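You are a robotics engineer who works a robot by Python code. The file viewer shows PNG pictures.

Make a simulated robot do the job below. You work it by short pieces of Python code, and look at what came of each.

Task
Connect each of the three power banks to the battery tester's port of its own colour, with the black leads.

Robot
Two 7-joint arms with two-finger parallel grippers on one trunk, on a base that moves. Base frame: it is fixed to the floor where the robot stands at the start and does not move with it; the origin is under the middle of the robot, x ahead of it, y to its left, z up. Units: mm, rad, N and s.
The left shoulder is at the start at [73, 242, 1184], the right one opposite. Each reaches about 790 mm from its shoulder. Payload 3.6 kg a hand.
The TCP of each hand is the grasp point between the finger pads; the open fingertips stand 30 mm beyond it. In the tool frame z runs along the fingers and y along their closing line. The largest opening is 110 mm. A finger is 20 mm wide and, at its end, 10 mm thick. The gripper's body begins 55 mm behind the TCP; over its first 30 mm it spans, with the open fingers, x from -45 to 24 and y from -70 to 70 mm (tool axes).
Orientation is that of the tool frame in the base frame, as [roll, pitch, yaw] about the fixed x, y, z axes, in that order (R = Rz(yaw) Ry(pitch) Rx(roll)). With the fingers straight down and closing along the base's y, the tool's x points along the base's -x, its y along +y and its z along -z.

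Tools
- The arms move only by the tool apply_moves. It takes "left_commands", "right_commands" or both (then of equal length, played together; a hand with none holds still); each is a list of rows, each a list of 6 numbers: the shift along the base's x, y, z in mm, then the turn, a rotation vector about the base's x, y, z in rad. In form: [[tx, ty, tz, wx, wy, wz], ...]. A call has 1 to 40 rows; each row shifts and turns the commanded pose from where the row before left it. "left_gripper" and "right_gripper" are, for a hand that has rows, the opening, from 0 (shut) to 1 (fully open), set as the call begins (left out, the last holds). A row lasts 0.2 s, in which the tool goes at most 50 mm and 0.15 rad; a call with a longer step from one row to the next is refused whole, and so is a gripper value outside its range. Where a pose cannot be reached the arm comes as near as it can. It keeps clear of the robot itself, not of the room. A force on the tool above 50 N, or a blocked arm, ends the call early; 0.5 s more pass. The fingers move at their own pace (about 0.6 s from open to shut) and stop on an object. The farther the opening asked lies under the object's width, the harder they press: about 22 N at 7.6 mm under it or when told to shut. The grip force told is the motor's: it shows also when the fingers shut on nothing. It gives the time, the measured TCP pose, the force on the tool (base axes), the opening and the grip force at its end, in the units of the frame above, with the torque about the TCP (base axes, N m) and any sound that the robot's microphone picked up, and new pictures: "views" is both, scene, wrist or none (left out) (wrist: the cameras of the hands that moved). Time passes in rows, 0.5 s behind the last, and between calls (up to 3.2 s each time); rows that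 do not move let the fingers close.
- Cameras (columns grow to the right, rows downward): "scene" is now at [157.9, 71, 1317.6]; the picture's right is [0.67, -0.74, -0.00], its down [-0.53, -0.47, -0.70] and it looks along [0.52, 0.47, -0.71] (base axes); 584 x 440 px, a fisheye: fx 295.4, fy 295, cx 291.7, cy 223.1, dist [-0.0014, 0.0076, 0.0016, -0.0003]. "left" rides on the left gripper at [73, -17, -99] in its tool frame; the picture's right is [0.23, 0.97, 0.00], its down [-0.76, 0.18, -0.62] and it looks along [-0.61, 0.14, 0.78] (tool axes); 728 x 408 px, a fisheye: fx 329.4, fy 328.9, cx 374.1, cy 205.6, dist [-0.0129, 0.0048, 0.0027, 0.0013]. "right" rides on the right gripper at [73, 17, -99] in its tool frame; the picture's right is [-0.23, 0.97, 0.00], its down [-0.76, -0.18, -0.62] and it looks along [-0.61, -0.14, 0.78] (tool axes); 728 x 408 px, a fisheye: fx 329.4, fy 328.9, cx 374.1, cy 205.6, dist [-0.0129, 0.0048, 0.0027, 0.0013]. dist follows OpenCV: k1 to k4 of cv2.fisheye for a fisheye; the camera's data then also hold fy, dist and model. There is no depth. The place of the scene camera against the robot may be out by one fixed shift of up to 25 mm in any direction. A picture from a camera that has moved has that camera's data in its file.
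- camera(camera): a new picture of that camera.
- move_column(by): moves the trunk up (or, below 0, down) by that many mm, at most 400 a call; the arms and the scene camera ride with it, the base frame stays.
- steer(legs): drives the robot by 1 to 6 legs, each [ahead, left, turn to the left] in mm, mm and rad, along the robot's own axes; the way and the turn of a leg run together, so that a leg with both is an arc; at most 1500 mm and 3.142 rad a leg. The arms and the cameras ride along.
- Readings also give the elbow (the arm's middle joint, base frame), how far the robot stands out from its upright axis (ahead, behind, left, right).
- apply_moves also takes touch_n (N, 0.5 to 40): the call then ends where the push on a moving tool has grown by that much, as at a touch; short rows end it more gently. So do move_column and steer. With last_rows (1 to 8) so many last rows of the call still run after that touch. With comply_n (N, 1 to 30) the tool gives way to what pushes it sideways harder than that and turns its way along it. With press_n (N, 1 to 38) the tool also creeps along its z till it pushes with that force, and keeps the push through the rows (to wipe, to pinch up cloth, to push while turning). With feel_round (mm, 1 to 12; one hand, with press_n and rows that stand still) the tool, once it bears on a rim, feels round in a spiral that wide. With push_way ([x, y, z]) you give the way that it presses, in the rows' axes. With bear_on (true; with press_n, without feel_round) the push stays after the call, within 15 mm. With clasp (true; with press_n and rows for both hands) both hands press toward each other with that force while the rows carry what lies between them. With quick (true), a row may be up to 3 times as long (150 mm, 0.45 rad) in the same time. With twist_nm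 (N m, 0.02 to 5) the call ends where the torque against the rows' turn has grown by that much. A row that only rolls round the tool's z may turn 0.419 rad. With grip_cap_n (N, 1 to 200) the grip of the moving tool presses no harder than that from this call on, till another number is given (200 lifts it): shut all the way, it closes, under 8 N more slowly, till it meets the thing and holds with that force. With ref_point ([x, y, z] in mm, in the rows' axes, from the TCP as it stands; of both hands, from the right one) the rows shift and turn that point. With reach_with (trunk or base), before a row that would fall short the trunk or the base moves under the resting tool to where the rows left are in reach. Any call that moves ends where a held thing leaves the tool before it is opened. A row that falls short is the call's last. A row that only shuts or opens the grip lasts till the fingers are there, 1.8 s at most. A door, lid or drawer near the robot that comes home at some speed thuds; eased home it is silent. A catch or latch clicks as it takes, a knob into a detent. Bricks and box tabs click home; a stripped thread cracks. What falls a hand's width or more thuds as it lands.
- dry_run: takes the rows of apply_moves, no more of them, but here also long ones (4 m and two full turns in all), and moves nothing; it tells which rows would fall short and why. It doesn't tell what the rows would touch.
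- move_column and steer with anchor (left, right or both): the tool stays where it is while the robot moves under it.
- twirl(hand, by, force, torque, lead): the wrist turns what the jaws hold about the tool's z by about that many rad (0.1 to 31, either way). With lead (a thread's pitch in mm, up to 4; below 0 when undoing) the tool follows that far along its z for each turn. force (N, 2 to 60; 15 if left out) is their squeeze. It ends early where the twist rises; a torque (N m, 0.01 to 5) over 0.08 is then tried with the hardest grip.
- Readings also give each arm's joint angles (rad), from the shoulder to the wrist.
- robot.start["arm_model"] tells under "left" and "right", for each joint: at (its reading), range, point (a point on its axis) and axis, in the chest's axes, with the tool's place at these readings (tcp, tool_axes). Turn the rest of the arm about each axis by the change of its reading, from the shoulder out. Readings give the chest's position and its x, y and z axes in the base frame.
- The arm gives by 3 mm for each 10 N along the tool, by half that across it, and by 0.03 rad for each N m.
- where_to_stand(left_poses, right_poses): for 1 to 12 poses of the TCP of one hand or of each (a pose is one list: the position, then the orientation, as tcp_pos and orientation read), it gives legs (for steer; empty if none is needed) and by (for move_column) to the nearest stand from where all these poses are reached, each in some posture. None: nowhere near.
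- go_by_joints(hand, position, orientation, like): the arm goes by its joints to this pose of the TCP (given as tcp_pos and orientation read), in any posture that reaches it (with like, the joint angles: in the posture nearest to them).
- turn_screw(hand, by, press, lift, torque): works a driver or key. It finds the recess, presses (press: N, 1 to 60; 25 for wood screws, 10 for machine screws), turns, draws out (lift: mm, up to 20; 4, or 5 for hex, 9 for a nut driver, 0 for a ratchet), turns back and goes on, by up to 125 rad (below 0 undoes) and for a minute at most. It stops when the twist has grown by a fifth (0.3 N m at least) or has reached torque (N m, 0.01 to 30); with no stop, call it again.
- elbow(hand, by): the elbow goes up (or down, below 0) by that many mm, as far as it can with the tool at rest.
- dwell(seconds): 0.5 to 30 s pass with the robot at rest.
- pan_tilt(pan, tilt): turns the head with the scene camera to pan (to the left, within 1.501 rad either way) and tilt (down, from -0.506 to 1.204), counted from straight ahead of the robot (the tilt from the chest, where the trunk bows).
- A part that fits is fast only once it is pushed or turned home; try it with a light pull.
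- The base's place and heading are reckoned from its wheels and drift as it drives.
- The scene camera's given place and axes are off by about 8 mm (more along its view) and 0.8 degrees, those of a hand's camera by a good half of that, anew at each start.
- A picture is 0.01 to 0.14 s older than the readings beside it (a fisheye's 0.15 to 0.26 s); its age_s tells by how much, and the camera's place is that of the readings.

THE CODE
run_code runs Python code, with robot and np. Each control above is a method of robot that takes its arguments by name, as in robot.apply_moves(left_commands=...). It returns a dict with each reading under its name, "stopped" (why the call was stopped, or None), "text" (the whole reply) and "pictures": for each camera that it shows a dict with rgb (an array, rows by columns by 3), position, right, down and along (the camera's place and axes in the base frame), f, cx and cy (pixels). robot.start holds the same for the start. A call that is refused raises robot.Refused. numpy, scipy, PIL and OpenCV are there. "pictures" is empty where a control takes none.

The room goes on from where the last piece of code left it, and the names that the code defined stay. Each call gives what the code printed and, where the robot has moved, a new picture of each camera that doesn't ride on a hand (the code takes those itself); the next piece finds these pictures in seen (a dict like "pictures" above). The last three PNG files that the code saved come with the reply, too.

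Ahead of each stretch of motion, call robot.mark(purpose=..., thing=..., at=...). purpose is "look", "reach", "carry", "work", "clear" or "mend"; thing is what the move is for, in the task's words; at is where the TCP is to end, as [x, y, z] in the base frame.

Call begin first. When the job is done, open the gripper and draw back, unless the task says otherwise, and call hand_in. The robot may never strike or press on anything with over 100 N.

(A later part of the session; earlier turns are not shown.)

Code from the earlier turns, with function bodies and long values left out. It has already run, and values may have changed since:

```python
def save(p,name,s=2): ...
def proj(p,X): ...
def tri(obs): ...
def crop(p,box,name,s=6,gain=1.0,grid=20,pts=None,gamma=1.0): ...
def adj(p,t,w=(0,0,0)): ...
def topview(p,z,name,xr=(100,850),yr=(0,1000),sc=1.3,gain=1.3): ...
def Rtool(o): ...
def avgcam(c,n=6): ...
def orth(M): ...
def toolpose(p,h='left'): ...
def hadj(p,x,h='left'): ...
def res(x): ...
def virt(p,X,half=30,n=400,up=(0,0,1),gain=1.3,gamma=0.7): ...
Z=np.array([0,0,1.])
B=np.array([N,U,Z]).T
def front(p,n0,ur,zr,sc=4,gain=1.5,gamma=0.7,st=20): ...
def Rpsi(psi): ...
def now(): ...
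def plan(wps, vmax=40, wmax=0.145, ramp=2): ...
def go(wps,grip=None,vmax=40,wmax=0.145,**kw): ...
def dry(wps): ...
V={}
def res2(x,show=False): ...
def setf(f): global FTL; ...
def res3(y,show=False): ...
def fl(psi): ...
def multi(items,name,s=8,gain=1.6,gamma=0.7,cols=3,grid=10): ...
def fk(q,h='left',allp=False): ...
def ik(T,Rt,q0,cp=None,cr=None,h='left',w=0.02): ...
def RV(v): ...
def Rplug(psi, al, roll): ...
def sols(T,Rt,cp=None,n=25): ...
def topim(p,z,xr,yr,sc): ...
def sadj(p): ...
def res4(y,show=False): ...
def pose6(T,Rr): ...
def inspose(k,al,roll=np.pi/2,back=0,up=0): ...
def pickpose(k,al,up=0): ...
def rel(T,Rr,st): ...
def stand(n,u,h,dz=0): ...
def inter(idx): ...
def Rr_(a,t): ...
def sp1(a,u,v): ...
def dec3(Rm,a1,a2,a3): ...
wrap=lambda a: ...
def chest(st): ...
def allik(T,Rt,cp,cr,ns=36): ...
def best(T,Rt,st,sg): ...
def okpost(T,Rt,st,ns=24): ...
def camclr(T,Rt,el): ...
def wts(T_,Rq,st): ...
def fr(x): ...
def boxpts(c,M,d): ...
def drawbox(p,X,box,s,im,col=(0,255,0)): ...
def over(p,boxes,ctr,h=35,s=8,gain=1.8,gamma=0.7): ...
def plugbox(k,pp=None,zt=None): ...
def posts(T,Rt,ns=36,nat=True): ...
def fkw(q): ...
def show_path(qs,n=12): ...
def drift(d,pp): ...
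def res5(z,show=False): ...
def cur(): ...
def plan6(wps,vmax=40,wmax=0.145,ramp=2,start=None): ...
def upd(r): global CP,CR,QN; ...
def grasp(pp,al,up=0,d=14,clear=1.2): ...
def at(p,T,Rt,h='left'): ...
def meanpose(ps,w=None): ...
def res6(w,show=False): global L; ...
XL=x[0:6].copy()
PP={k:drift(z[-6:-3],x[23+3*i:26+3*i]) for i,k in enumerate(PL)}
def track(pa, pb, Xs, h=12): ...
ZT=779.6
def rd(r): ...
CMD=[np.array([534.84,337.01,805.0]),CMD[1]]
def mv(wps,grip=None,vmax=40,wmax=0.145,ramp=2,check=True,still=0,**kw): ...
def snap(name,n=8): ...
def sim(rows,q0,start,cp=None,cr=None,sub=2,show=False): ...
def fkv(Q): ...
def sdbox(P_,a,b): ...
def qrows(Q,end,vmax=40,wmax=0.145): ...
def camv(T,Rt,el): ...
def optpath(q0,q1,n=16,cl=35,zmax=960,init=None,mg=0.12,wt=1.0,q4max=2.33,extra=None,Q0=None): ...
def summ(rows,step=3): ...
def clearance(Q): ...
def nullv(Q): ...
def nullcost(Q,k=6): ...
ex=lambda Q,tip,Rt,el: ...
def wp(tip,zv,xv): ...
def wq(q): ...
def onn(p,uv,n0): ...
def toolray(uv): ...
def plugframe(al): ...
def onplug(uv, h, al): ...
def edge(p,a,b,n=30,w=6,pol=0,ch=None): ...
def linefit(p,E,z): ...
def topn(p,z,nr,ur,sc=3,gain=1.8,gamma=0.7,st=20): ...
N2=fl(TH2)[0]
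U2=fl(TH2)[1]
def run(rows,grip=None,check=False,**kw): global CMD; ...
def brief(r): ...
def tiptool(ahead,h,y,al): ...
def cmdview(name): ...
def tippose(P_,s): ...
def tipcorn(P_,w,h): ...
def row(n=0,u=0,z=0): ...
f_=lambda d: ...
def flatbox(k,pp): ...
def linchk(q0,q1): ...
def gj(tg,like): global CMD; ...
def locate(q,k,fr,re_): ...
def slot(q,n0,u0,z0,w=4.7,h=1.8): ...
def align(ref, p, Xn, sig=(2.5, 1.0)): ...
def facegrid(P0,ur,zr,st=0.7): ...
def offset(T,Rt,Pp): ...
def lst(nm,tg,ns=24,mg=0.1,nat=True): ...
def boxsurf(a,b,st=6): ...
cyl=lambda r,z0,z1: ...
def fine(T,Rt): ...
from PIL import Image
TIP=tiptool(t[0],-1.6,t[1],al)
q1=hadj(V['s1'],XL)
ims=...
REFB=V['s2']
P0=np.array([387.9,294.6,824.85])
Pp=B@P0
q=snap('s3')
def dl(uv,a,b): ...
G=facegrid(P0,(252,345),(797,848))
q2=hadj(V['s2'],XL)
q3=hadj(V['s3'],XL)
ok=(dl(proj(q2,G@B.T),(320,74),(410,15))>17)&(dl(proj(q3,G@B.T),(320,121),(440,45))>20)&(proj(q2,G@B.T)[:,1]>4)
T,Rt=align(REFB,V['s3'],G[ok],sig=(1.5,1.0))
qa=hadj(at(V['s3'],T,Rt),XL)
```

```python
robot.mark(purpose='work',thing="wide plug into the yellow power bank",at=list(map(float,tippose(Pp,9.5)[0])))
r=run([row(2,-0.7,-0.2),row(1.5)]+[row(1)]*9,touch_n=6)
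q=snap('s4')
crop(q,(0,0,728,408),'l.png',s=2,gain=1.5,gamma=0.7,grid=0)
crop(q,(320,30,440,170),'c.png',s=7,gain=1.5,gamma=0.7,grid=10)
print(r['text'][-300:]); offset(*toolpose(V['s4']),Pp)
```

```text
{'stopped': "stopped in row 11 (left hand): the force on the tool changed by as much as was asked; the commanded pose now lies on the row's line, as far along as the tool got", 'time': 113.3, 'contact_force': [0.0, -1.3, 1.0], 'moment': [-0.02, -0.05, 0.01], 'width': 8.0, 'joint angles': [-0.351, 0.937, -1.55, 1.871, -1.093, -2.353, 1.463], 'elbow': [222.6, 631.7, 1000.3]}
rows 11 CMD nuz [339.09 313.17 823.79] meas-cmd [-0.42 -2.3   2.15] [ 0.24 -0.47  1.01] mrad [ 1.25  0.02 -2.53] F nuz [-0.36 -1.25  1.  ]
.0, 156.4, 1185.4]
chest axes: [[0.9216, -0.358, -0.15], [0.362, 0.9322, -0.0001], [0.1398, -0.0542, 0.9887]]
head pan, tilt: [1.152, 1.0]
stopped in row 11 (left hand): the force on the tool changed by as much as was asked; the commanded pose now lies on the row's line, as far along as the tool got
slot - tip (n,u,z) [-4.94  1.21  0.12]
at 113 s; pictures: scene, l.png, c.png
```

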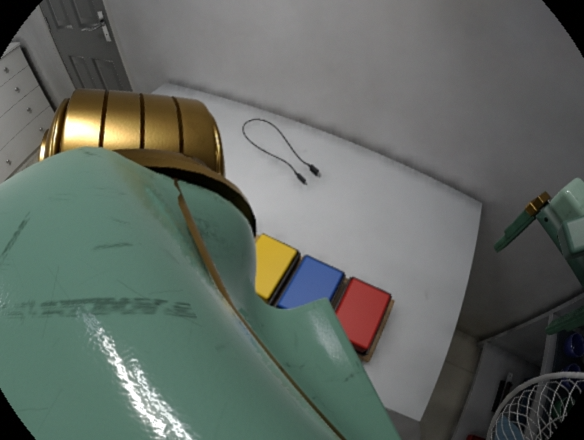

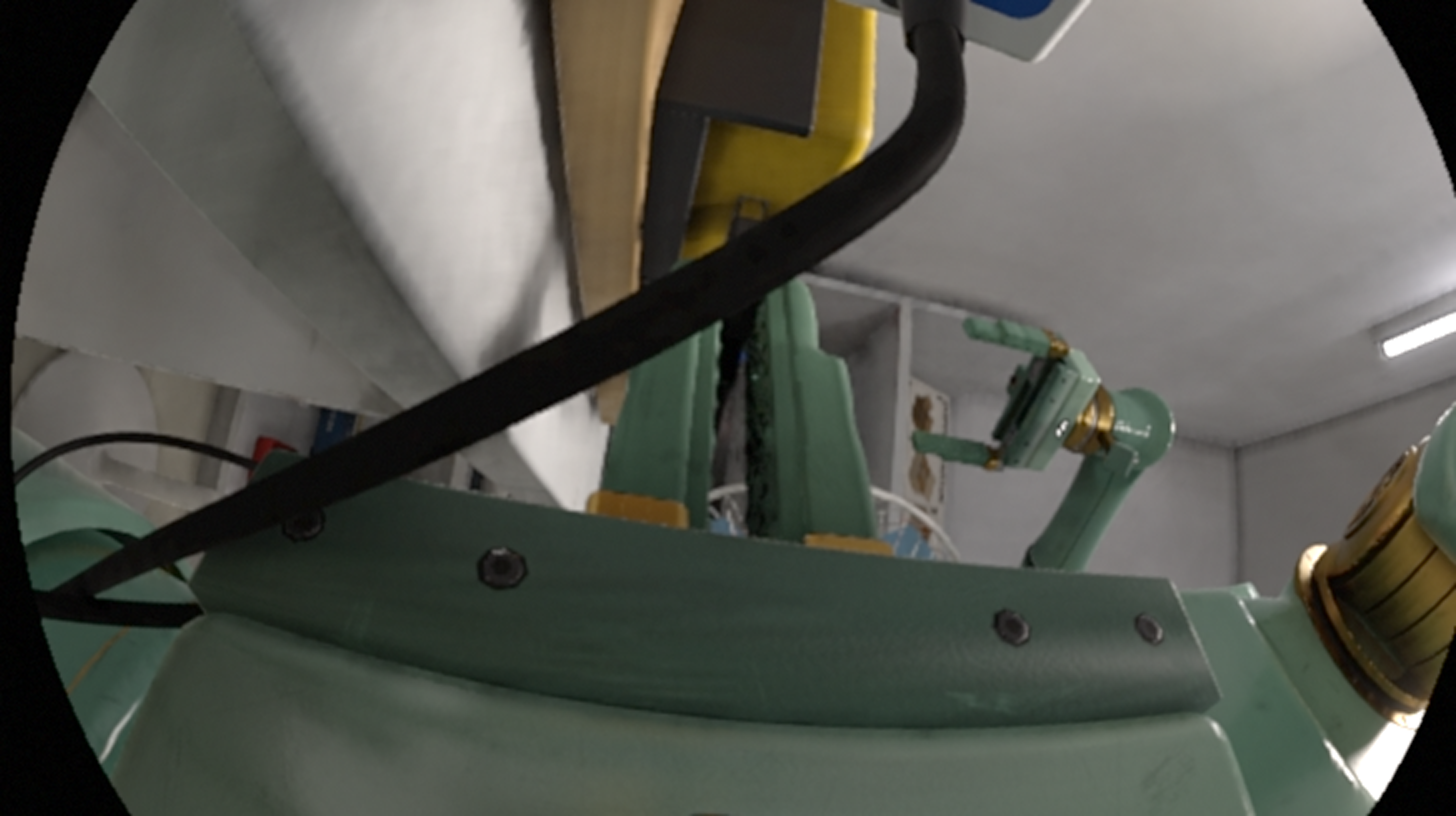

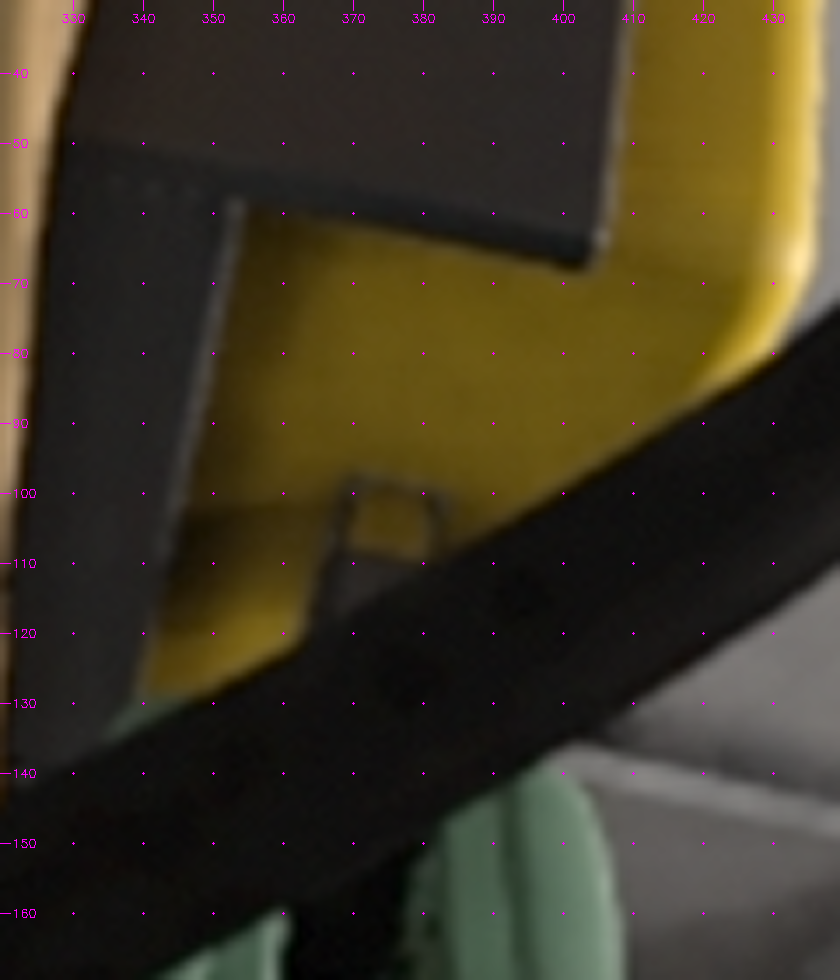

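```python
r=run([row(1.5,-.2),row(1.5,-.2)]+[row(1.5)]*6,touch_n=20)
print([l for l in r['text'].split('\n') if 'heard' in l or 'sound' in l])
q=snap('s5')
crop(q,(0,0,728,408),'l.png',s=2,gain=1.5,gamma=0.7,grid=0)
crop(q,(320,30,440,170),'c.png',s=7,gain=1.5,gamma=0.7,grid=10)
offset(*toolpose(V['s5']),Pp)
```

```text
{'stopped': None, 'time': 115.2, 'contact_force': [-13.6, -6.0, 0.2], 'moment': [-0.02, 0.0, -0.21], 'width': 8.0, 'joint angles': [-0.339, 0.958, -1.55, 1.883, -1.098, -2.332, 1.463], 'elbow': [222.7, 631.5, 1001.6]}
{'heard': 'snap'}
rows 8 CMD nuz [351.09 312.89 823.79] meas-cmd [-5.83 -1.41  2.11] [-6.49 -0.66  0.11] mrad [-2.65  4.13 -9.46] F nuz [-14.73  -2.01   0.2 ]
['heard: snap']
slot - tip (n,u,z) [-14.45   1.6    0.38]
at 116 s; pictures: scene, l.png, c.png
```

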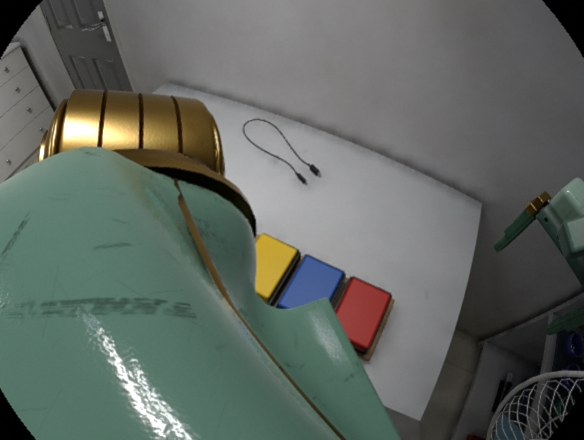

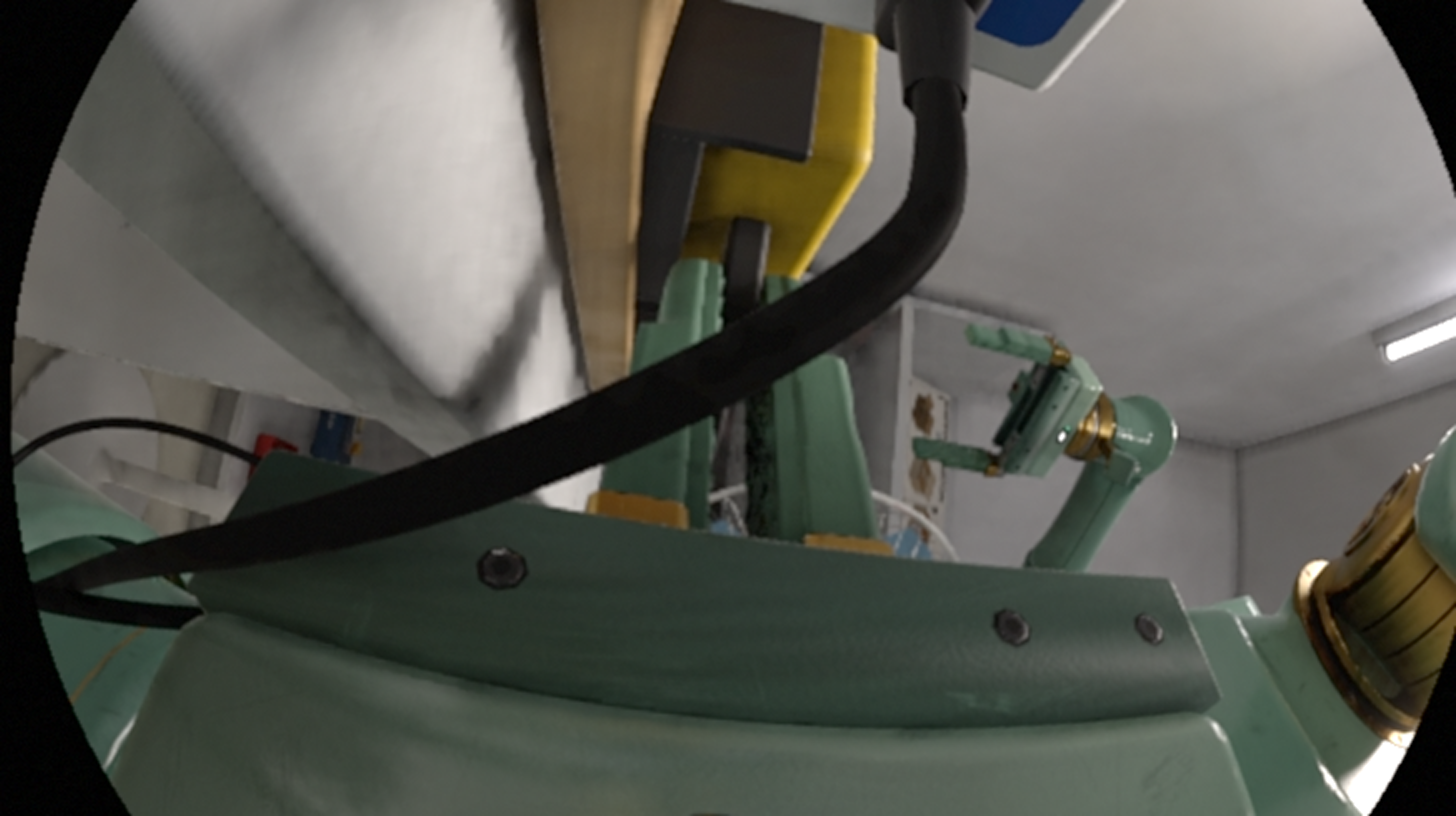

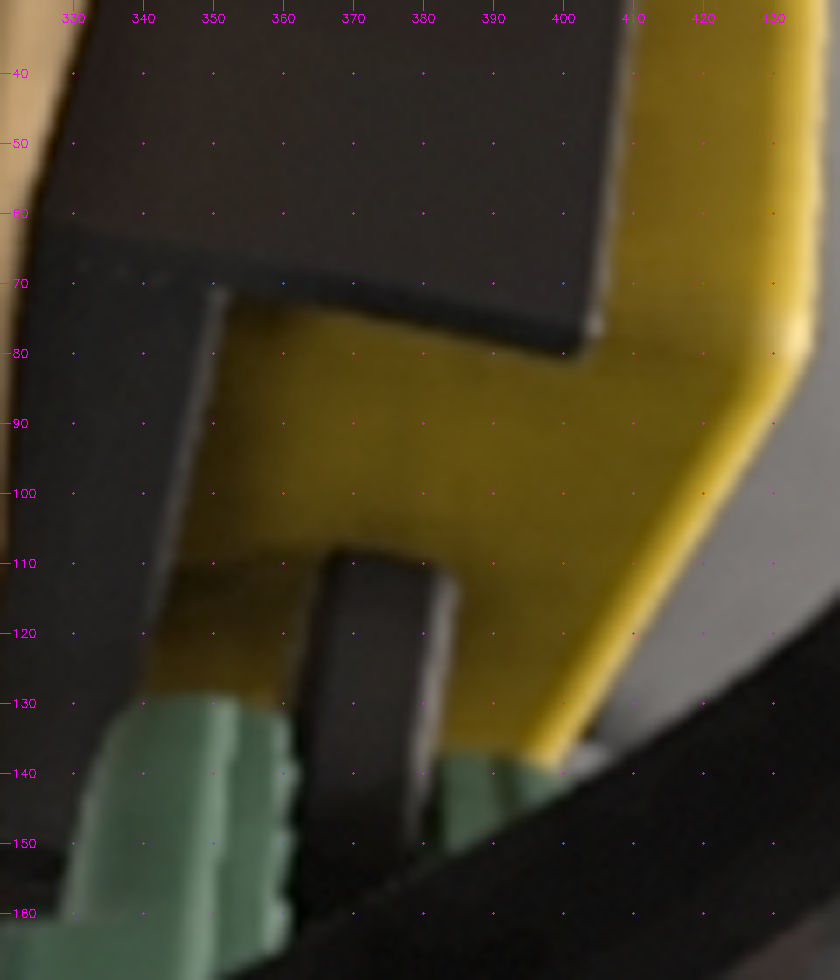

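```python
r=run([row(-5,.3),row(-3.2,.2),row(-1.2,.1),row(),row()])
print([l for l in r['text'].split('\n') if 'heard' in l or 'sound' in l])
q=snap('s6')
crop(q,(320,30,440,170),'c.png',s=7,gain=1.5,gamma=0.7,grid=10)
```

```text
{'stopped': None, 'time': 116.6, 'contact_force': [4.0, -0.1, 2.1], 'moment': [0.0, -0.09, 0.05], 'width': 8.0, 'joint angles': [-0.349, 0.946, -1.539, 1.876, -1.096, -2.342, 1.463], 'elbow': [225.3, 627.0, 998.7]}
{'left_mean force': [3.6, 0.4, 3.09]}
rows 5 CMD nuz [341.69 313.4  823.79] meas-cmd [ 2.73 -1.95  2.23] [ 1.5  -0.66  1.81] mrad [-0.91 -1.49 -0.59] F nuz [ 3.57 -0.61  3.09]
[]
at 117 s; pictures: scene, c.png
```

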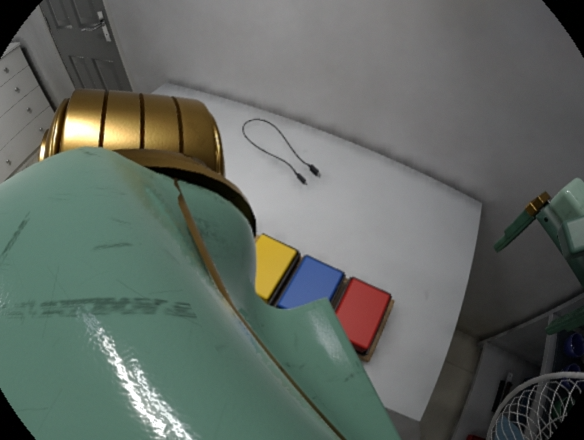

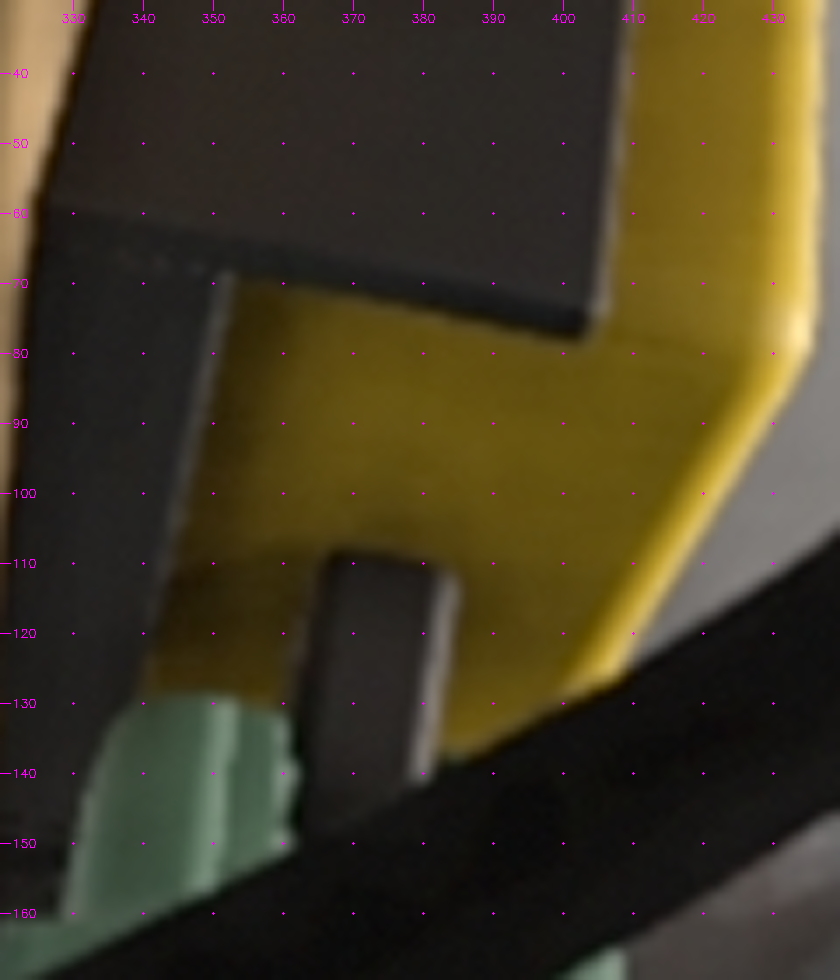

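```python
print([j['range'] for j in robot.start['arm_model']['left']['joints']] if 'joints' in robot.start['arm_model']['left'] else robot.start['arm_model']['left'].keys())
alC=np.radians(49)
T0,R0=CMD
for dps in (0,0.2):
    ppC=PP['C3']+[0,0,dps]; hov=grasp(ppC,alC,18,16,0.8)
    back=(T0-26*N2+22*U2+4*Z,R0)
    W=[back,wp((342,325,893),(.62,-.77,-.15),(.75,.55,.33)),wp((450,345,920),(.25,-.86,-.44),(.45,-.3,.85)),wp((610,360,885),(-.08,-.76,-.64),(-.05,-.65,.76)),hov]
    rows=plan6(W,start=tuple(CMD)); print(len(rows),fine(*grasp(ppC,alC,0,16,0.8))); summ(rows+[[0,0,-18,0,0,0]],3)
```

```text
dict_keys(['at', 'range', 'point', 'axis', 'slides', 'tcp', 'tool_axes'])
22 {'rail': 45, 'housing': 57, 'bump': 34, 'flange': 73, 'wrist': 30, 'cam': 94}
1 [-0.39  0.93 -1.53  1.85 -1.1  -2.38  1.49] tip [355. 303. 824.] el [ 379.  546. 1000.] z [ 0.8  -0.59 -0.  ] x [0.59 0.8  0.  ] env -10 1 cam 88
4 [-0.36  1.13 -1.74  2.04 -1.23 -2.32  1.17] tip [341. 323. 874.] el [ 423.  561. 1045.] z [ 0.69 -0.72 -0.1 ] x [0.72 0.67 0.21] env 28 1 cam 73
7 [-0.26  1.39 -1.91  2.19 -1.42 -2.09  0.74] tip [353. 330. 905.] el [ 473.  562. 1108.] z [ 0.53 -0.82 -0.2 ] x [0.78 0.38 0.5 ] env 38 4 cam 68
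10 [-0.19  1.68 -1.88  2.29 -1.57 -1.81  0.44] tip [392. 337. 917.] el [ 509.  549. 1191.] z [ 0.39 -0.86 -0.32] x [0.68 0.04 0.73] env 29 4 cam 81
13 [-0.16  1.97 -1.71  2.31 -1.68 -1.54  0.27] tip [448. 345. 920.] el [ 525.  519. 1273.] z [ 0.26 -0.86 -0.44] x [ 0.46 -0.29  0.84] env 44 0 cam 96
16 [-0.19  2.14 -1.35  2.11 -1.88 -1.28  0.37] tip [539. 356. 906.] el [ 536.  485. 1314.] z [ 0.06 -0.82 -0.56] x [ 0.16 -0.55  0.82] env 50 0 cam 107
19 [-0.45  2.05 -0.83  1.65 -2.24 -1.24  0.65] tip [641. 359. 865.] el [ 567.  472. 1274.] z [-0.16 -0.73 -0.66] x [-0.14 -0.65  0.75] env 70 0 cam 111
22 [-1.11  1.91 -0.05  1.18 -2.46 -1.43  0.89] tip [686. 355. 806.] el [ 587.  467. 1184.] z [-0.31 -0.69 -0.66] x [-0.27 -0.6   0.75] env 11 0 cam 108
23 [-1.15  1.83  0.1   1.19 -2.64 -1.35  0.93] tip [687. 357. 795.] el [ 575.  484. 1175.] z [-0.28 -0.68 -0.68] x [-0.28 -0.62  0.73] env 0 0 cam 111
max ik err 0.048 min arm clearance 14.0 | left hand would fall short: row 23 (row 23: joint 1 at its end (1 is at the shoulder); short by 11.0 mm and 0.0 rad; another posture of the arm reaches the last pose; with reach_with the robot looks for a place from which the rows are in reach)
22 {'rail': 45, 'housing': 57, 'bump': 34, 'flange': 73, 'wrist': 67, 'cam': 107}
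1 [-0.39  0.93 -1.53  1.85 -1.1  -2.38  1.49] tip [355. 303. 824.] el [ 379.  546. 1000.] z [ 0.8  -0.59 -0.  ] x [0.59 0.8  0.  ] env -10 1 cam 88
4 [-0.36  1.13 -1.74  2.04 -1.23 -2.32  1.17] tip [341. 323. 875.] el [ 423.  561. 1046.] z [ 0.69 -0.72 -0.1 ] x [0.72 0.66 0.21] env 28 1 cam 73
7 [-0.25  1.39 -1.91  2.19 -1.42 -2.09  0.73] tip [354. 330. 905.] el [ 474.  562. 1109.] z [ 0.53 -0.82 -0.21] x [0.78 0.37 0.51] env 38 4 cam 69
10 [-0.18  1.69 -1.88  2.29 -1.57 -1.81  0.43] tip [393. 337. 917.] el [ 509.  549. 1193.] z [ 0.39 -0.86 -0.32] x [0.68 0.03 0.73] env 30 4 cam 81
13 [-0.16  1.98 -1.7   2.31 -1.69 -1.53  0.27] tip [449. 345. 920.] el [ 525.  518. 1274.] z [ 0.25 -0.86 -0.44] x [ 0.45 -0.3   0.84] env 44 0 cam 96
16 [-0.19  2.14 -1.35  2.11 -1.89 -1.28  0.35] tip [535. 355. 906.] el [ 536.  485. 1315.] z [ 0.05 -0.82 -0.57] x [ 0.15 -0.55  0.82] env 48 0 cam 107
19 [-0.41  2.06 -0.88  1.69 -2.18 -1.22  0.63] tip [639. 359. 867.] el [ 563.  474. 1278.] z [-0.11 -0.75 -0.65] x [-0.09 -0.65  0.76] env 72 0 cam 112
22 [-0.88  1.84 -0.25  1.32 -2.46 -1.25  0.87] tip [685. 355. 806.] el [ 570.  490. 1196.] z [-0.16 -0.74 -0.66] x [-0.14 -0.64  0.75] env 11 0 cam 113
23 [-1.08  1.82 -0.05  1.27 -2.46 -1.25  0.87] tip [685. 355. 788.] el [ 572.  489. 1179.] z [-0.16 -0.74 -0.66] x [-0.14 -0.64  0.75] env -7 0 cam 113
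max ik err 0.0 min arm clearance 14.0 | every row is in reach
at 117 s; pictures: scene
```

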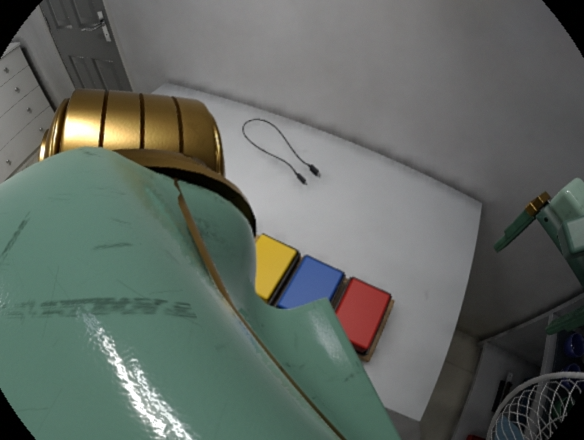

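```python
print(np.array(robot.start['arm_model']['left']['range']).T)
for dps in (0.2,0.28):
    lst(str(dps),grasp(PP['C3']+[0,0,dps],alC,0,16,0.8),ns=36,mg=0.05,nat=False)
q=hadj(V['h8'],XL)
Image.fromarray(np.hstack([topn(q,783,(660,760),(300,460),sc=5,gain=1.3)])).save('top.png')
Image.fromarray(over(q,[plugbox('C3'),plugbox('A3')],np.r_[PP['C3'][:2],ZT+6],h=45,s=9)).save('o.png')
```

```text
[[-1.15 -0.4  -2.57  0.03 -2.86 -2.86 -3.  ]
 [ 2.97  2.57  2.57  2.51  2.86  2.86  3.  ]]
0.2 0.06 [-1.09  1.84 -0.07  1.27 -2.43 -1.26  0.85] [ 574.  485. 1180.] 113 34.0
0.2 0.06 [-1.09  1.74  0.07  1.27 -2.64 -1.22  0.96] [ 558.  505. 1171.] 114 34.0
0.2 0.1 [-0.46  1.23  0.16  1.27  2.77 -1.43  1.58] [ 476.  552. 1082.] 115 34.0
0.2 0.22 [-0.4   1.13  0.25  1.27  2.64 -1.53  1.7 ] [ 463.  550. 1059.] 115 34.0
0.2 0.32 [-0.34  1.03  0.34  1.27  2.54 -1.65  1.8 ] [ 452.  543. 1035.] 115 34.0
0.2 0.41 [-0.28  0.94  0.43  1.27  2.45 -1.78  1.9 ] [ 443.  532. 1012.] 115 34.0
0.2 0.48 [-0.2   0.85  0.51  1.27  2.38 -1.92  2.  ] [437. 518. 990.] 115 34.0
0.2 0.53 [-0.13  0.77  0.6   1.27  2.33 -2.08  2.1 ] [435. 500. 970.] 115 34.0
0.2 0.57 [-0.05  0.69  0.69  1.27  2.29 -2.25  2.2 ] [435. 480. 952.] 113 31.0
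0.2 0.42 [ 0.04  0.62  0.78  1.27  2.28 -2.44  2.31] [438. 458. 938.] 112 17.0
0.2 0.32 [ 1.42  0.54  2.24  1.27 -0.5  -2.37  0.96] [ 623.  294. 1088.] 63 34.0
0.2 0.23 [ 1.51  0.6   2.34  1.27 -0.76 -2.19  0.83] [ 629.  308. 1110.] 70 34.0
0.2 0.13 [ 1.6   0.67  2.43  1.27 -0.99 -2.03  0.74] [ 632.  326. 1130.] 78 34.0
0.2 0.39 [-0.11  1.52 -0.62  1.27 -0.57  1.23 -2.61] [ 524.  535. 1143.] 115 34.0
0.2 0.49 [-0.48  1.42 -0.11  1.27 -0.78  1.27 -2.51] [ 507.  545. 1125.] 115 34.0
0.2 0.57 [-0.49  1.33  0.05  1.27 -0.99  1.34 -2.43] [ 490.  551. 1104.] 115 34.0
0.2 0.06 [-1.09  1.74  0.07  1.27 -0.17  1.22 -2.86] [ 558.  505. 1171.] 114 34.0
0.2 0.63 [-0.46  1.23  0.16  1.27 -1.19  1.43 -2.37] [ 476.  552. 1082.] 115 34.0
0.2 0.66 [-0.4   1.13  0.25  1.27 -1.39  1.53 -2.34] [ 463.  550. 1059.] 115 34.0
0.2 0.67 [-0.34  1.03  0.34  1.27 -1.59  1.65 -2.33] [ 452.  543. 1035.] 115 34.0
0.2 0.66 [-0.28  0.94  0.43  1.27 -1.79  1.78 -2.34] [ 443.  532. 1012.] 115 34.0
0.2 0.62 [-0.2   0.85  0.51  1.27 -2.    1.92 -2.39] [437. 518. 990.] 115 34.0
0.2 0.55 [-0.13  0.77  0.6   1.27 -2.22  2.08 -2.46] [435. 500. 970.] 115 34.0
0.2 0.4 [-0.05  0.69  0.69  1.27 -2.46  2.25 -2.56] [435. 480. 952.] 113 31.0
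0.2 0.13 [ 0.04  0.62  0.78  1.27 -2.74  2.44 -2.71] [438. 458. 938.] 112 17.0
0.2 0.32 [1.42 0.54 2.24 1.27 0.86 2.37 2.32] [ 623.  294. 1088.] 63 34.0
0.2 0.23 [1.51 0.6  2.34 1.27 0.84 2.19 2.43] [ 629.  308. 1110.] 70 34.0
0.2 0.13 [1.6  0.67 2.43 1.27 0.8  2.03 2.53] [ 632.  326. 1130.] 78 34.0
0.28 0.08 [-1.07  1.93 -0.25  1.33 -2.16 -1.26  0.73] [ 587.  467. 1190.] 112 34.0
0.28 0.16 [-1.    1.83 -0.17  1.33 -2.38 -1.19  0.81] [ 571.  490. 1185.] 114 34.0
0.28 0.23 [-0.92  1.72 -0.1   1.33 -2.6  -1.15  0.92] [ 553.  510. 1177.] 115 34.0
0.28 0.05 [-0.86  1.62 -0.03  1.33 -2.81 -1.13  1.05] [ 535.  528. 1164.] 115 34.0
0.28 0.11 [-0.57  1.21  0.25  1.33  2.75 -1.33  1.59] [ 465.  559. 1085.] 115 34.0
0.28 0.24 [-0.5   1.11  0.32  1.33  2.62 -1.43  1.71] [ 451.  557. 1061.] 115 34.0
0.28 0.35 [-0.42  1.01  0.4   1.33  2.51 -1.55  1.82] [ 439.  550. 1036.] 115 34.0
0.28 0.44 [-0.34  0.92  0.48  1.33  2.42 -1.69  1.92] [ 430.  538. 1012.] 115 34.0
0.28 0.51 [-0.27  0.83  0.56  1.33  2.35 -1.83  2.02] [424. 523. 989.] 115 34.0
0.28 0.57 [-0.18  0.75  0.64  1.33  2.29 -1.99  2.11] [421. 505. 968.] 115 34.0
0.28 0.61 [-0.1   0.67  0.72  1.33  2.25 -2.15  2.2 ] [421. 484. 949.] 115 28.0
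0.28 0.32 [ 1.42  0.53  2.24  1.33 -0.44 -2.38  0.99] [ 623.  291. 1087.] 64 34.0
0.28 0.23 [ 1.51  0.59  2.33  1.33 -0.7  -2.19  0.84] [ 629.  306. 1110.] 71 34.0
0.28 0.14 [ 1.6   0.67  2.42  1.33 -0.94 -2.02  0.74] [ 632.  324. 1132.] 78 34.0
0.28 0.06 [ 1.69  0.75  2.51  1.33 -1.15 -1.86  0.67] [ 632.  345. 1150.] 86 34.0
0.28 0.16 [-0.92  1.72 -0.1   1.33 -0.08  1.15 -2.84] [ 553.  510. 1177.] 115 34.0
0.28 0.3 [-0.86  1.62 -0.03  1.33 -0.28  1.13 -2.7 ] [ 535.  528. 1164.] 115 34.0
0.28 0.37 [-0.78  1.52  0.04  1.33 -0.5   1.14 -2.57] [ 516.  542. 1148.] 115 34.0
0.28 0.44 [-0.71  1.41  0.11  1.33 -0.71  1.18 -2.46] [ 498.  552. 1129.] 115 34.0
0.28 0.51 [-0.64  1.31  0.18  1.33 -0.93  1.24 -2.36] [ 481.  558. 1108.] 115 34.0
0.28 0.58 [-0.57  1.21  0.25  1.33 -1.14  1.33 -2.29] [ 465.  559. 1085.] 115 34.0
0.28 0.66 [-0.5   1.11  0.32  1.33 -1.34  1.43 -2.25] [ 451.  557. 1061.] 115 34.0
0.28 0.73 [-0.42  1.01  0.4   1.33 -1.54  1.55 -2.23] [ 439.  550. 1036.] 115 34.0
0.28 0.76 [-0.34  0.92  0.48  1.33 -1.74  1.69 -2.24] [ 430.  538. 1012.] 115 34.0
0.28 0.72 [-0.27  0.83  0.56  1.33 -1.94  1.83 -2.28] [424. 523. 989.] 115 34.0
0.28 0.66 [-0.18  0.75  0.64  1.33 -2.16  1.99 -2.34] [421. 505. 968.] 115 34.0
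0.28 0.48 [-0.1   0.67  0.72  1.33 -2.39  2.15 -2.44] [421. 484. 949.] 115 28.0
0.28 0.32 [1.42 0.53 2.24 1.33 0.91 2.38 2.33] [ 623.  291. 1087.] 64 34.0
0.28 0.23 [1.51 0.59 2.33 1.33 0.89 2.19 2.44] [ 629.  306. 1110.] 71 34.0
0.28 0.14 [1.6  0.67 2.42 1.33 0.86 2.02 2.53] [ 632.  324. 1132.] 78 34.0
0.28 0.06 [1.69 0.75 2.51 1.33 0.8  1.86 2.63] [ 632.  345. 1150.] 86 34.0
at 117 s; pictures: top.png, o.png
```

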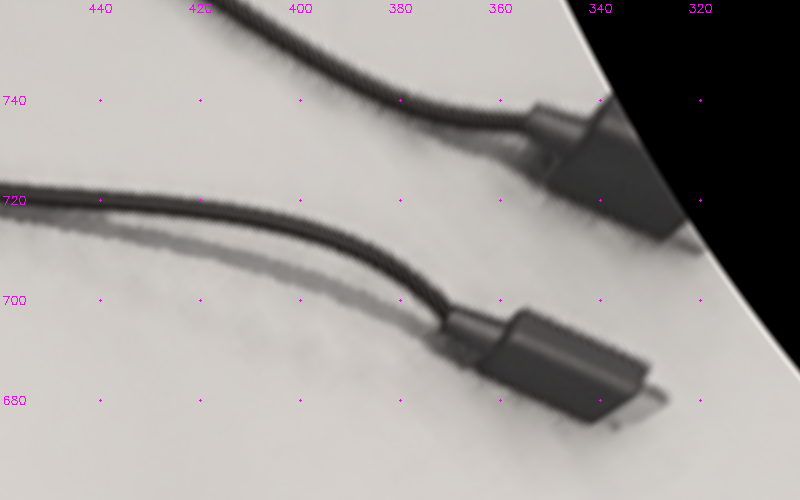

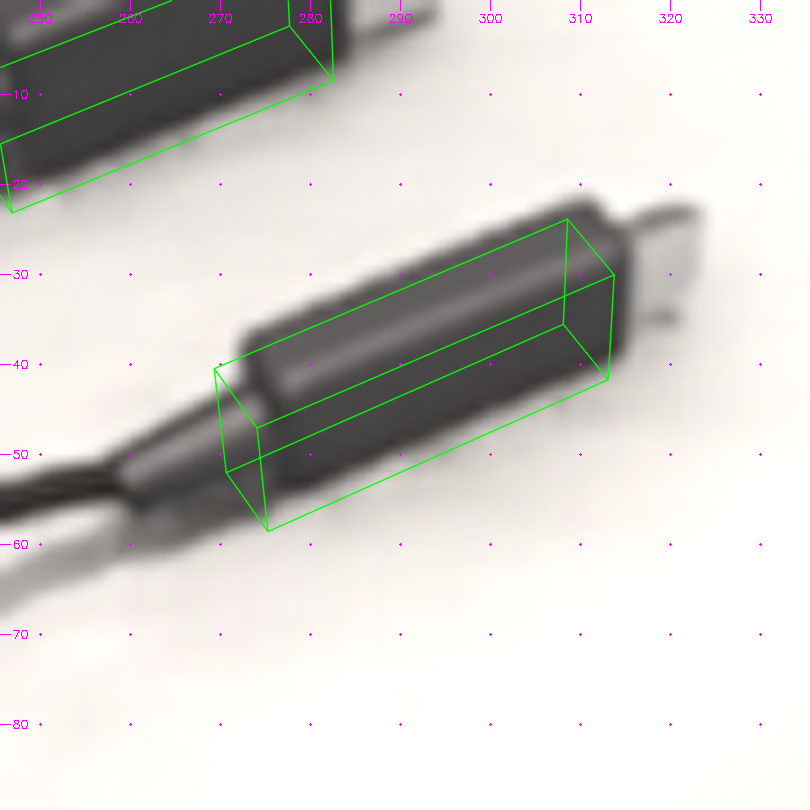

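```python
ppC=PP['C3']+[0,0,0.28]; hov=grasp(ppC,alC,20,16,0.8)
robot.mark(purpose='clear',thing="wide plug in the yellow power bank",at=list(map(float,CMD[0]-26*N2+22*U2+4*Z)))
r=run([row(1.6,0,1.0)],grip=25)
T0,R0=CMD
back=(T0-28*N2+22*U2+3*Z,R0)
W=[back,wp((342,330,893),(.62,-.77,-.15),(.75,.55,.33)),wp((450,365,918),(.25,-.86,-.44),(.45,-.3,.85)),wp((610,368,880),(0,-.77,-.63),(0,-.63,.77)),hov]
rows=plan6(W,start=tuple(CMD)); summ(rows+[[0,0,-20,0,0,0]],5)
p=robot.camera(camera='left')['pictures']['left']; save(p,'l.png')
```

```text
{'stopped': None, 'time': 117.4, 'contact_force': [-0.1, -0.6, 0.1], 'moment': [-0.03, -0.01, 0.01], 'width': 25.0, 'joint angles': [-0.353, 0.948, -1.538, 1.876, -1.096, -2.344, 1.464], 'elbow': [223.3, 628.8, 1000.9]}
rows 1 CMD nuz [343.29 313.41 824.79] meas-cmd [-0.68 -0.81  2.04] [-0.22  1.44  0.61] mrad [-1.33 -1.06 -0.18] F nuz [-0.26 -0.55  0.1 ]
1 [-0.38  0.93 -1.53  1.85 -1.1  -2.37  1.49] tip [357. 303. 825.] el [ 380.  546. 1001.] z [ 0.8  -0.59 -0.  ] x [0.59 0.8  0.  ] env -12 1 cam 89
6 [-0.31  1.3  -1.86  2.13 -1.35 -2.2   0.91] tip [344. 333. 898.] el [ 455.  564. 1086.] z [ 0.59 -0.79 -0.17] x [0.78 0.49 0.39] env 37 0 cam 68
11 [-0.21  1.76 -1.84  2.24 -1.59 -1.8   0.45] tip [404. 355. 917.] el [ 514.  543. 1214.] z [ 0.35 -0.87 -0.35] x [ 0.63 -0.05  0.77] env 36 4 cam 82
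16 [-0.21  2.11 -1.4   2.09 -1.81 -1.35  0.34] tip [534. 371. 903.] el [ 535.  490. 1307.] z [ 0.11 -0.82 -0.56] x [ 0.18 -0.53  0.83] env 45 0 cam 105
21 [-0.67  1.88 -0.51  1.44 -2.34 -1.18  0.78] tip [678. 357. 818.] el [ 566.  491. 1219.] z [-0.09 -0.75 -0.66] x [-0.09 -0.65  0.75] env 23 0 cam 114
23 [-0.99  1.79 -0.12  1.32 -2.46 -1.18  0.86] tip [685. 355. 788.] el [ 563.  497. 1182.] z [-0.1  -0.75 -0.66] x [-0.09 -0.65  0.75] env -7 0 cam 114
max ik err 0.0 min arm clearance 13.0 | every row is in reach
at 118 s; pictures: scene, l.png
```

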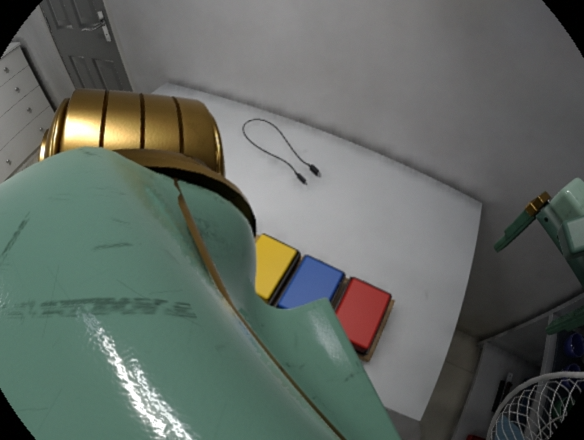

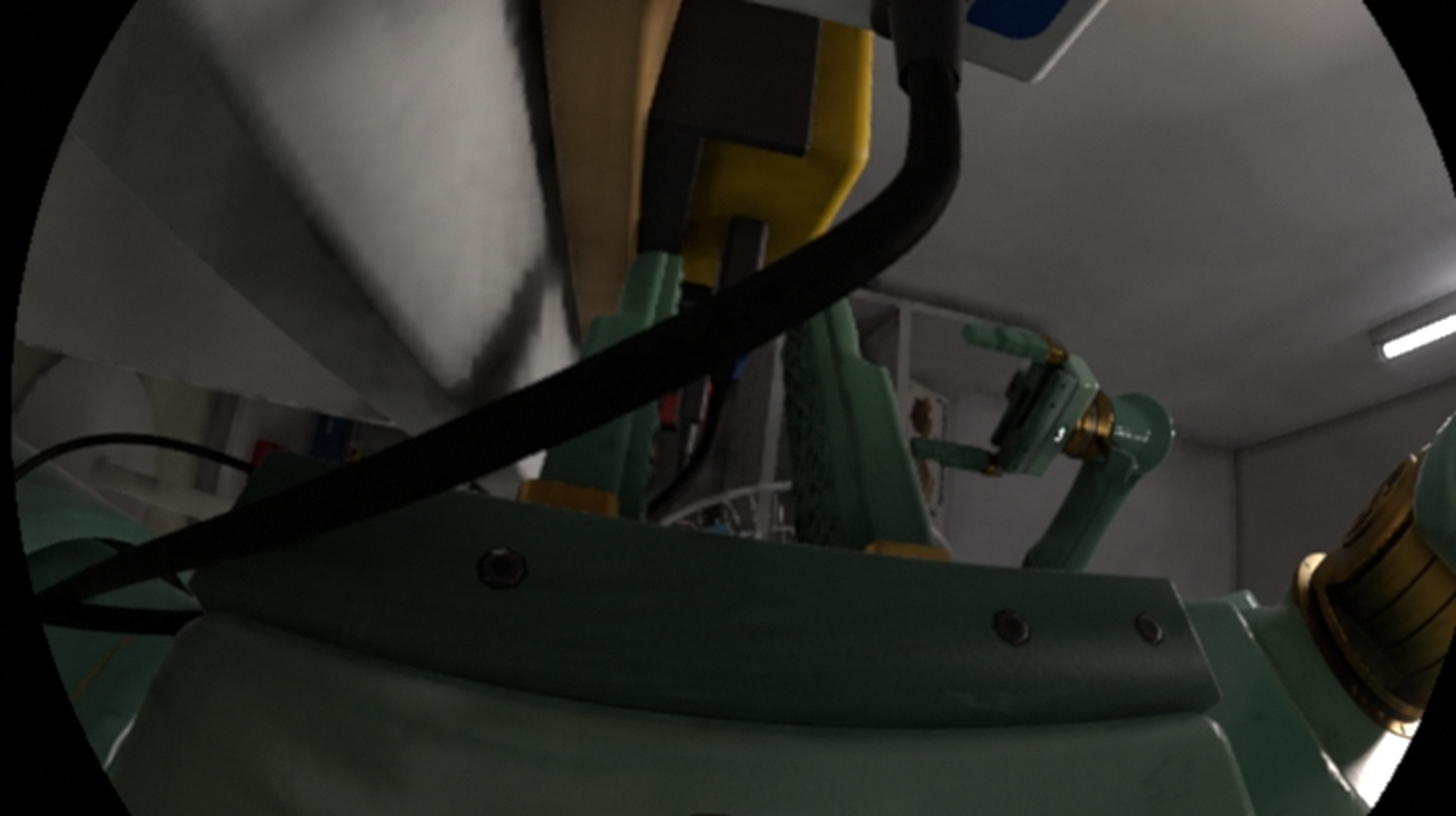

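```python
robot.mark(purpose='reach',thing="narrow plug of the third lead",at=list(map(float,hov[0])))
r=run(rows,check=True)
print([l for l in r['text'].split('\n') if 'heard' in l or 'sound' in l])
q=snap('h9'); save(q,'l.png')
Image.fromarray(over(q,[plugbox('C3')],np.r_[PP['C3'][:2],ZT+8],h=45,s=10)).save('o.png')
```

```text
{'stopped': None, 'time': 122.5, 'contact_force': [0.6, 0.2, -0.4], 'moment': [-0.02, 0.03, -0.01], 'width': 25.0, 'joint angles': [-0.747, 1.833, -0.382, 1.388, -2.419, -1.176, 0.84], 'elbow': [403.2, 630.9, 1203.2]}
rows 22 CMD nuz [688.17 377.77 827.63] meas-cmd [-2.26 -2.23  0.46] [-1.26 -1.24 -0.43] mrad [ 0.21 -1.07 -2.47] F nuz [ 0.63  0.03 -0.4 ]
[]
at 122 s; pictures: scene, l.png, o.png
```

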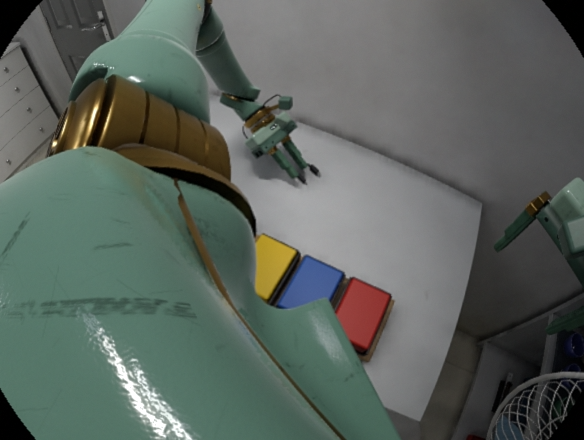

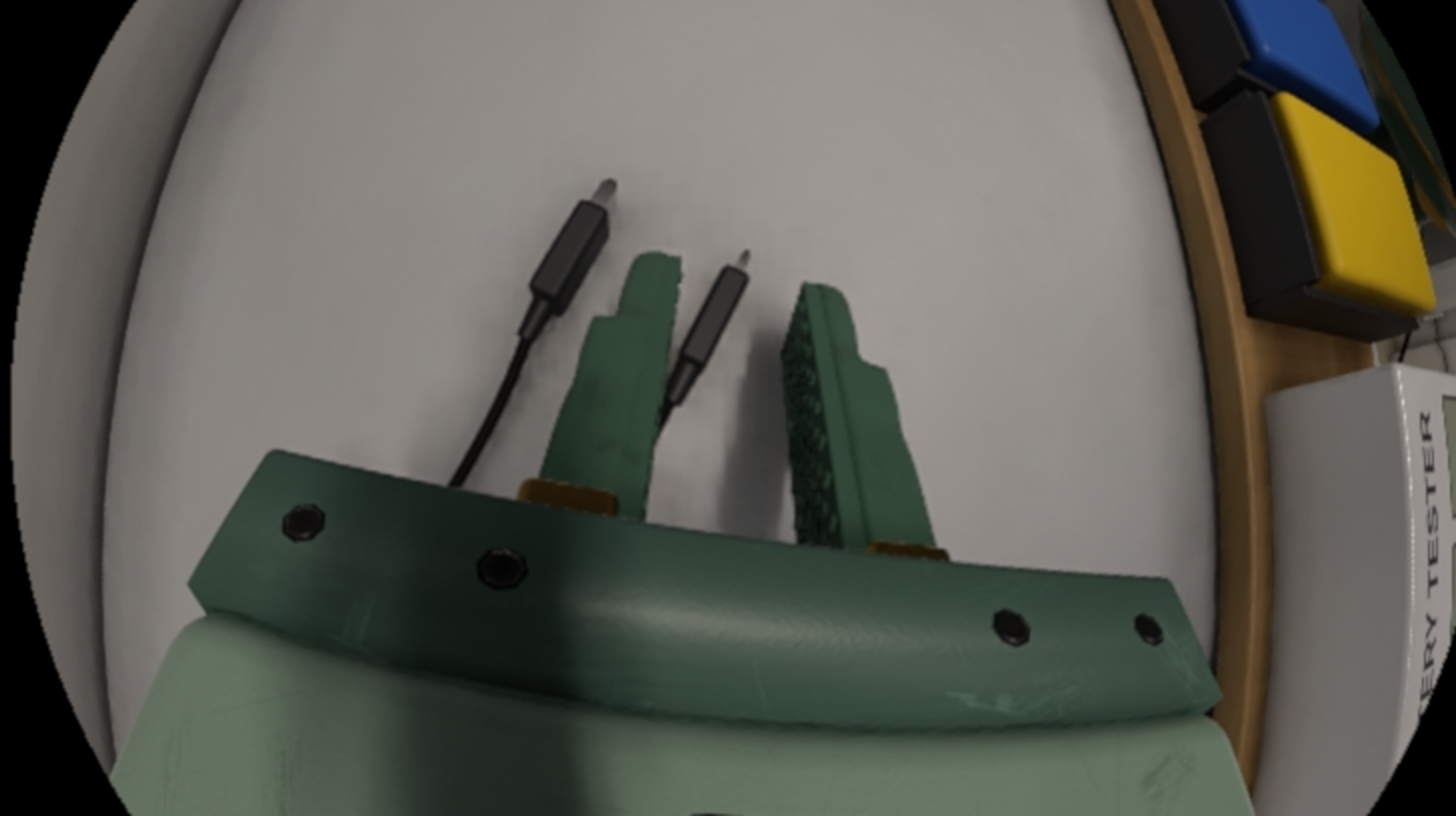

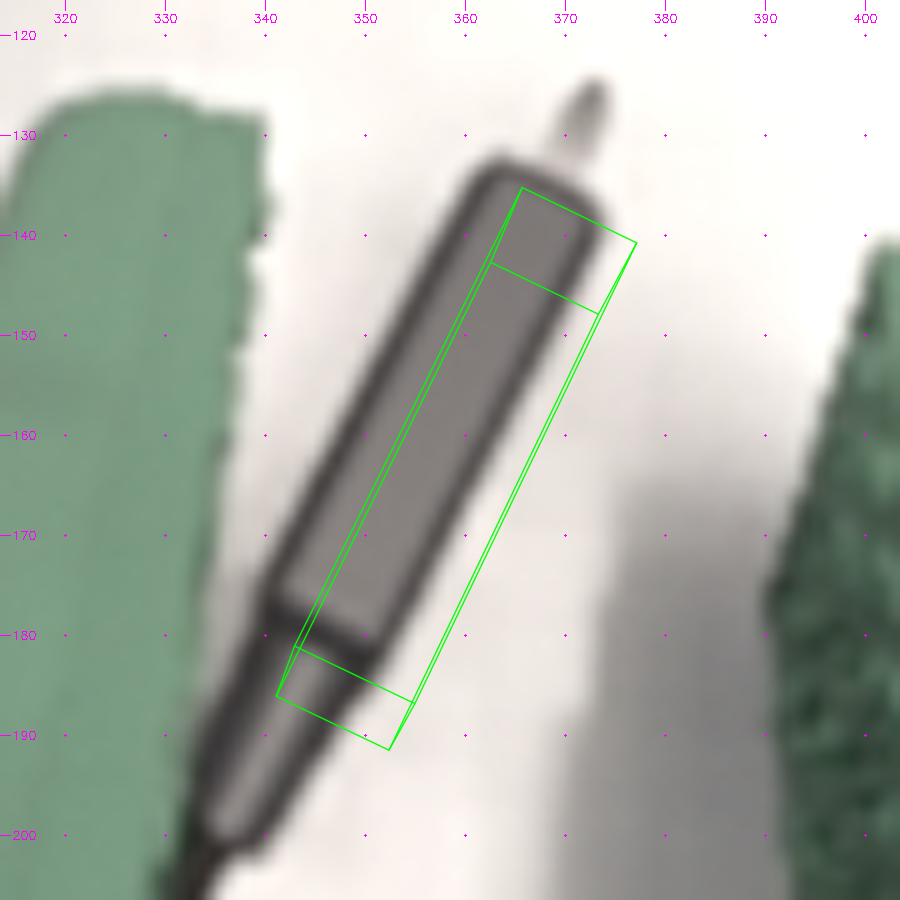

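```python
locate(cmdview('h9'),'C3',(368,133.8),(345.5,179.6))
pp=PP['C3'].copy(); psh=ppC[2]
pp[:2]+=(-5*fl(pp[2])[0]+5*fl(psh)[0])[:2]; pp[2]=psh
g=grasp(pp,alC,0,16,1.1); print(fine(*g))
robot.mark(purpose='reach',thing="narrow plug of the third lead",at=list(map(float,g[0])))
r=mv([g],vmax=8,ramp=1,touch_n=4)
if not r['stopped']:
    r=run([[0]*6],grip=0)
q=snap('g8'); save(q,'l.png'); crop(q,(320,70,420,190),'c.png',s=8,gain=1.5,gamma=0.7,grid=10)
```

```text
C3 len 27.1 old [560.56 528.35  -1.71] new [563.33 527.64  -1.7 ]
{'rail': 45, 'housing': 58, 'bump': 34, 'flange': 74, 'wrist': 79, 'cam': 110}
{'stopped': None, 'time': 123.8, 'contact_force': [-0.7, 0.5, -0.2], 'moment': [0.0, -0.02, 0.03], 'width': 25.0, 'joint angles': [-0.979, 1.789, -0.126, 1.319, -2.471, -1.169, 0.867], 'elbow': [403.5, 631.3, 1181.5]}
rows 4 CMD nuz [691.95 375.94 807.93] meas-cmd [-0.72 -2.79  0.79] [-0.16 -1.23  1.07] mrad [ 1.55 -1.92 -0.15] F nuz [-0.53  0.67 -0.2 ]
{'stopped': None, 'time': 124.3, 'contact_force': [1.0, -0.3, -0.5], 'moment': [0.03, -0.02, 0.02], 'width': 7.1, 'joint angles': [-0.976, 1.789, -0.129, 1.319, -2.471, -1.173, 0.867], 'elbow': [402.1, 632.3, 1182.0]}
{'left_mean force': [-0.01, 0.04, -0.14]}
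rows 1 CMD nuz [691.95 375.94 807.93] meas-cmd [-0.27 -1.59  2.45] [-1.45  0.8   1.17] mrad [ 0.94 -1.63 -0.74] F nuz [ 0.    0.04 -0.14]
at 124 s; pictures: scene, l.png, c.png
```

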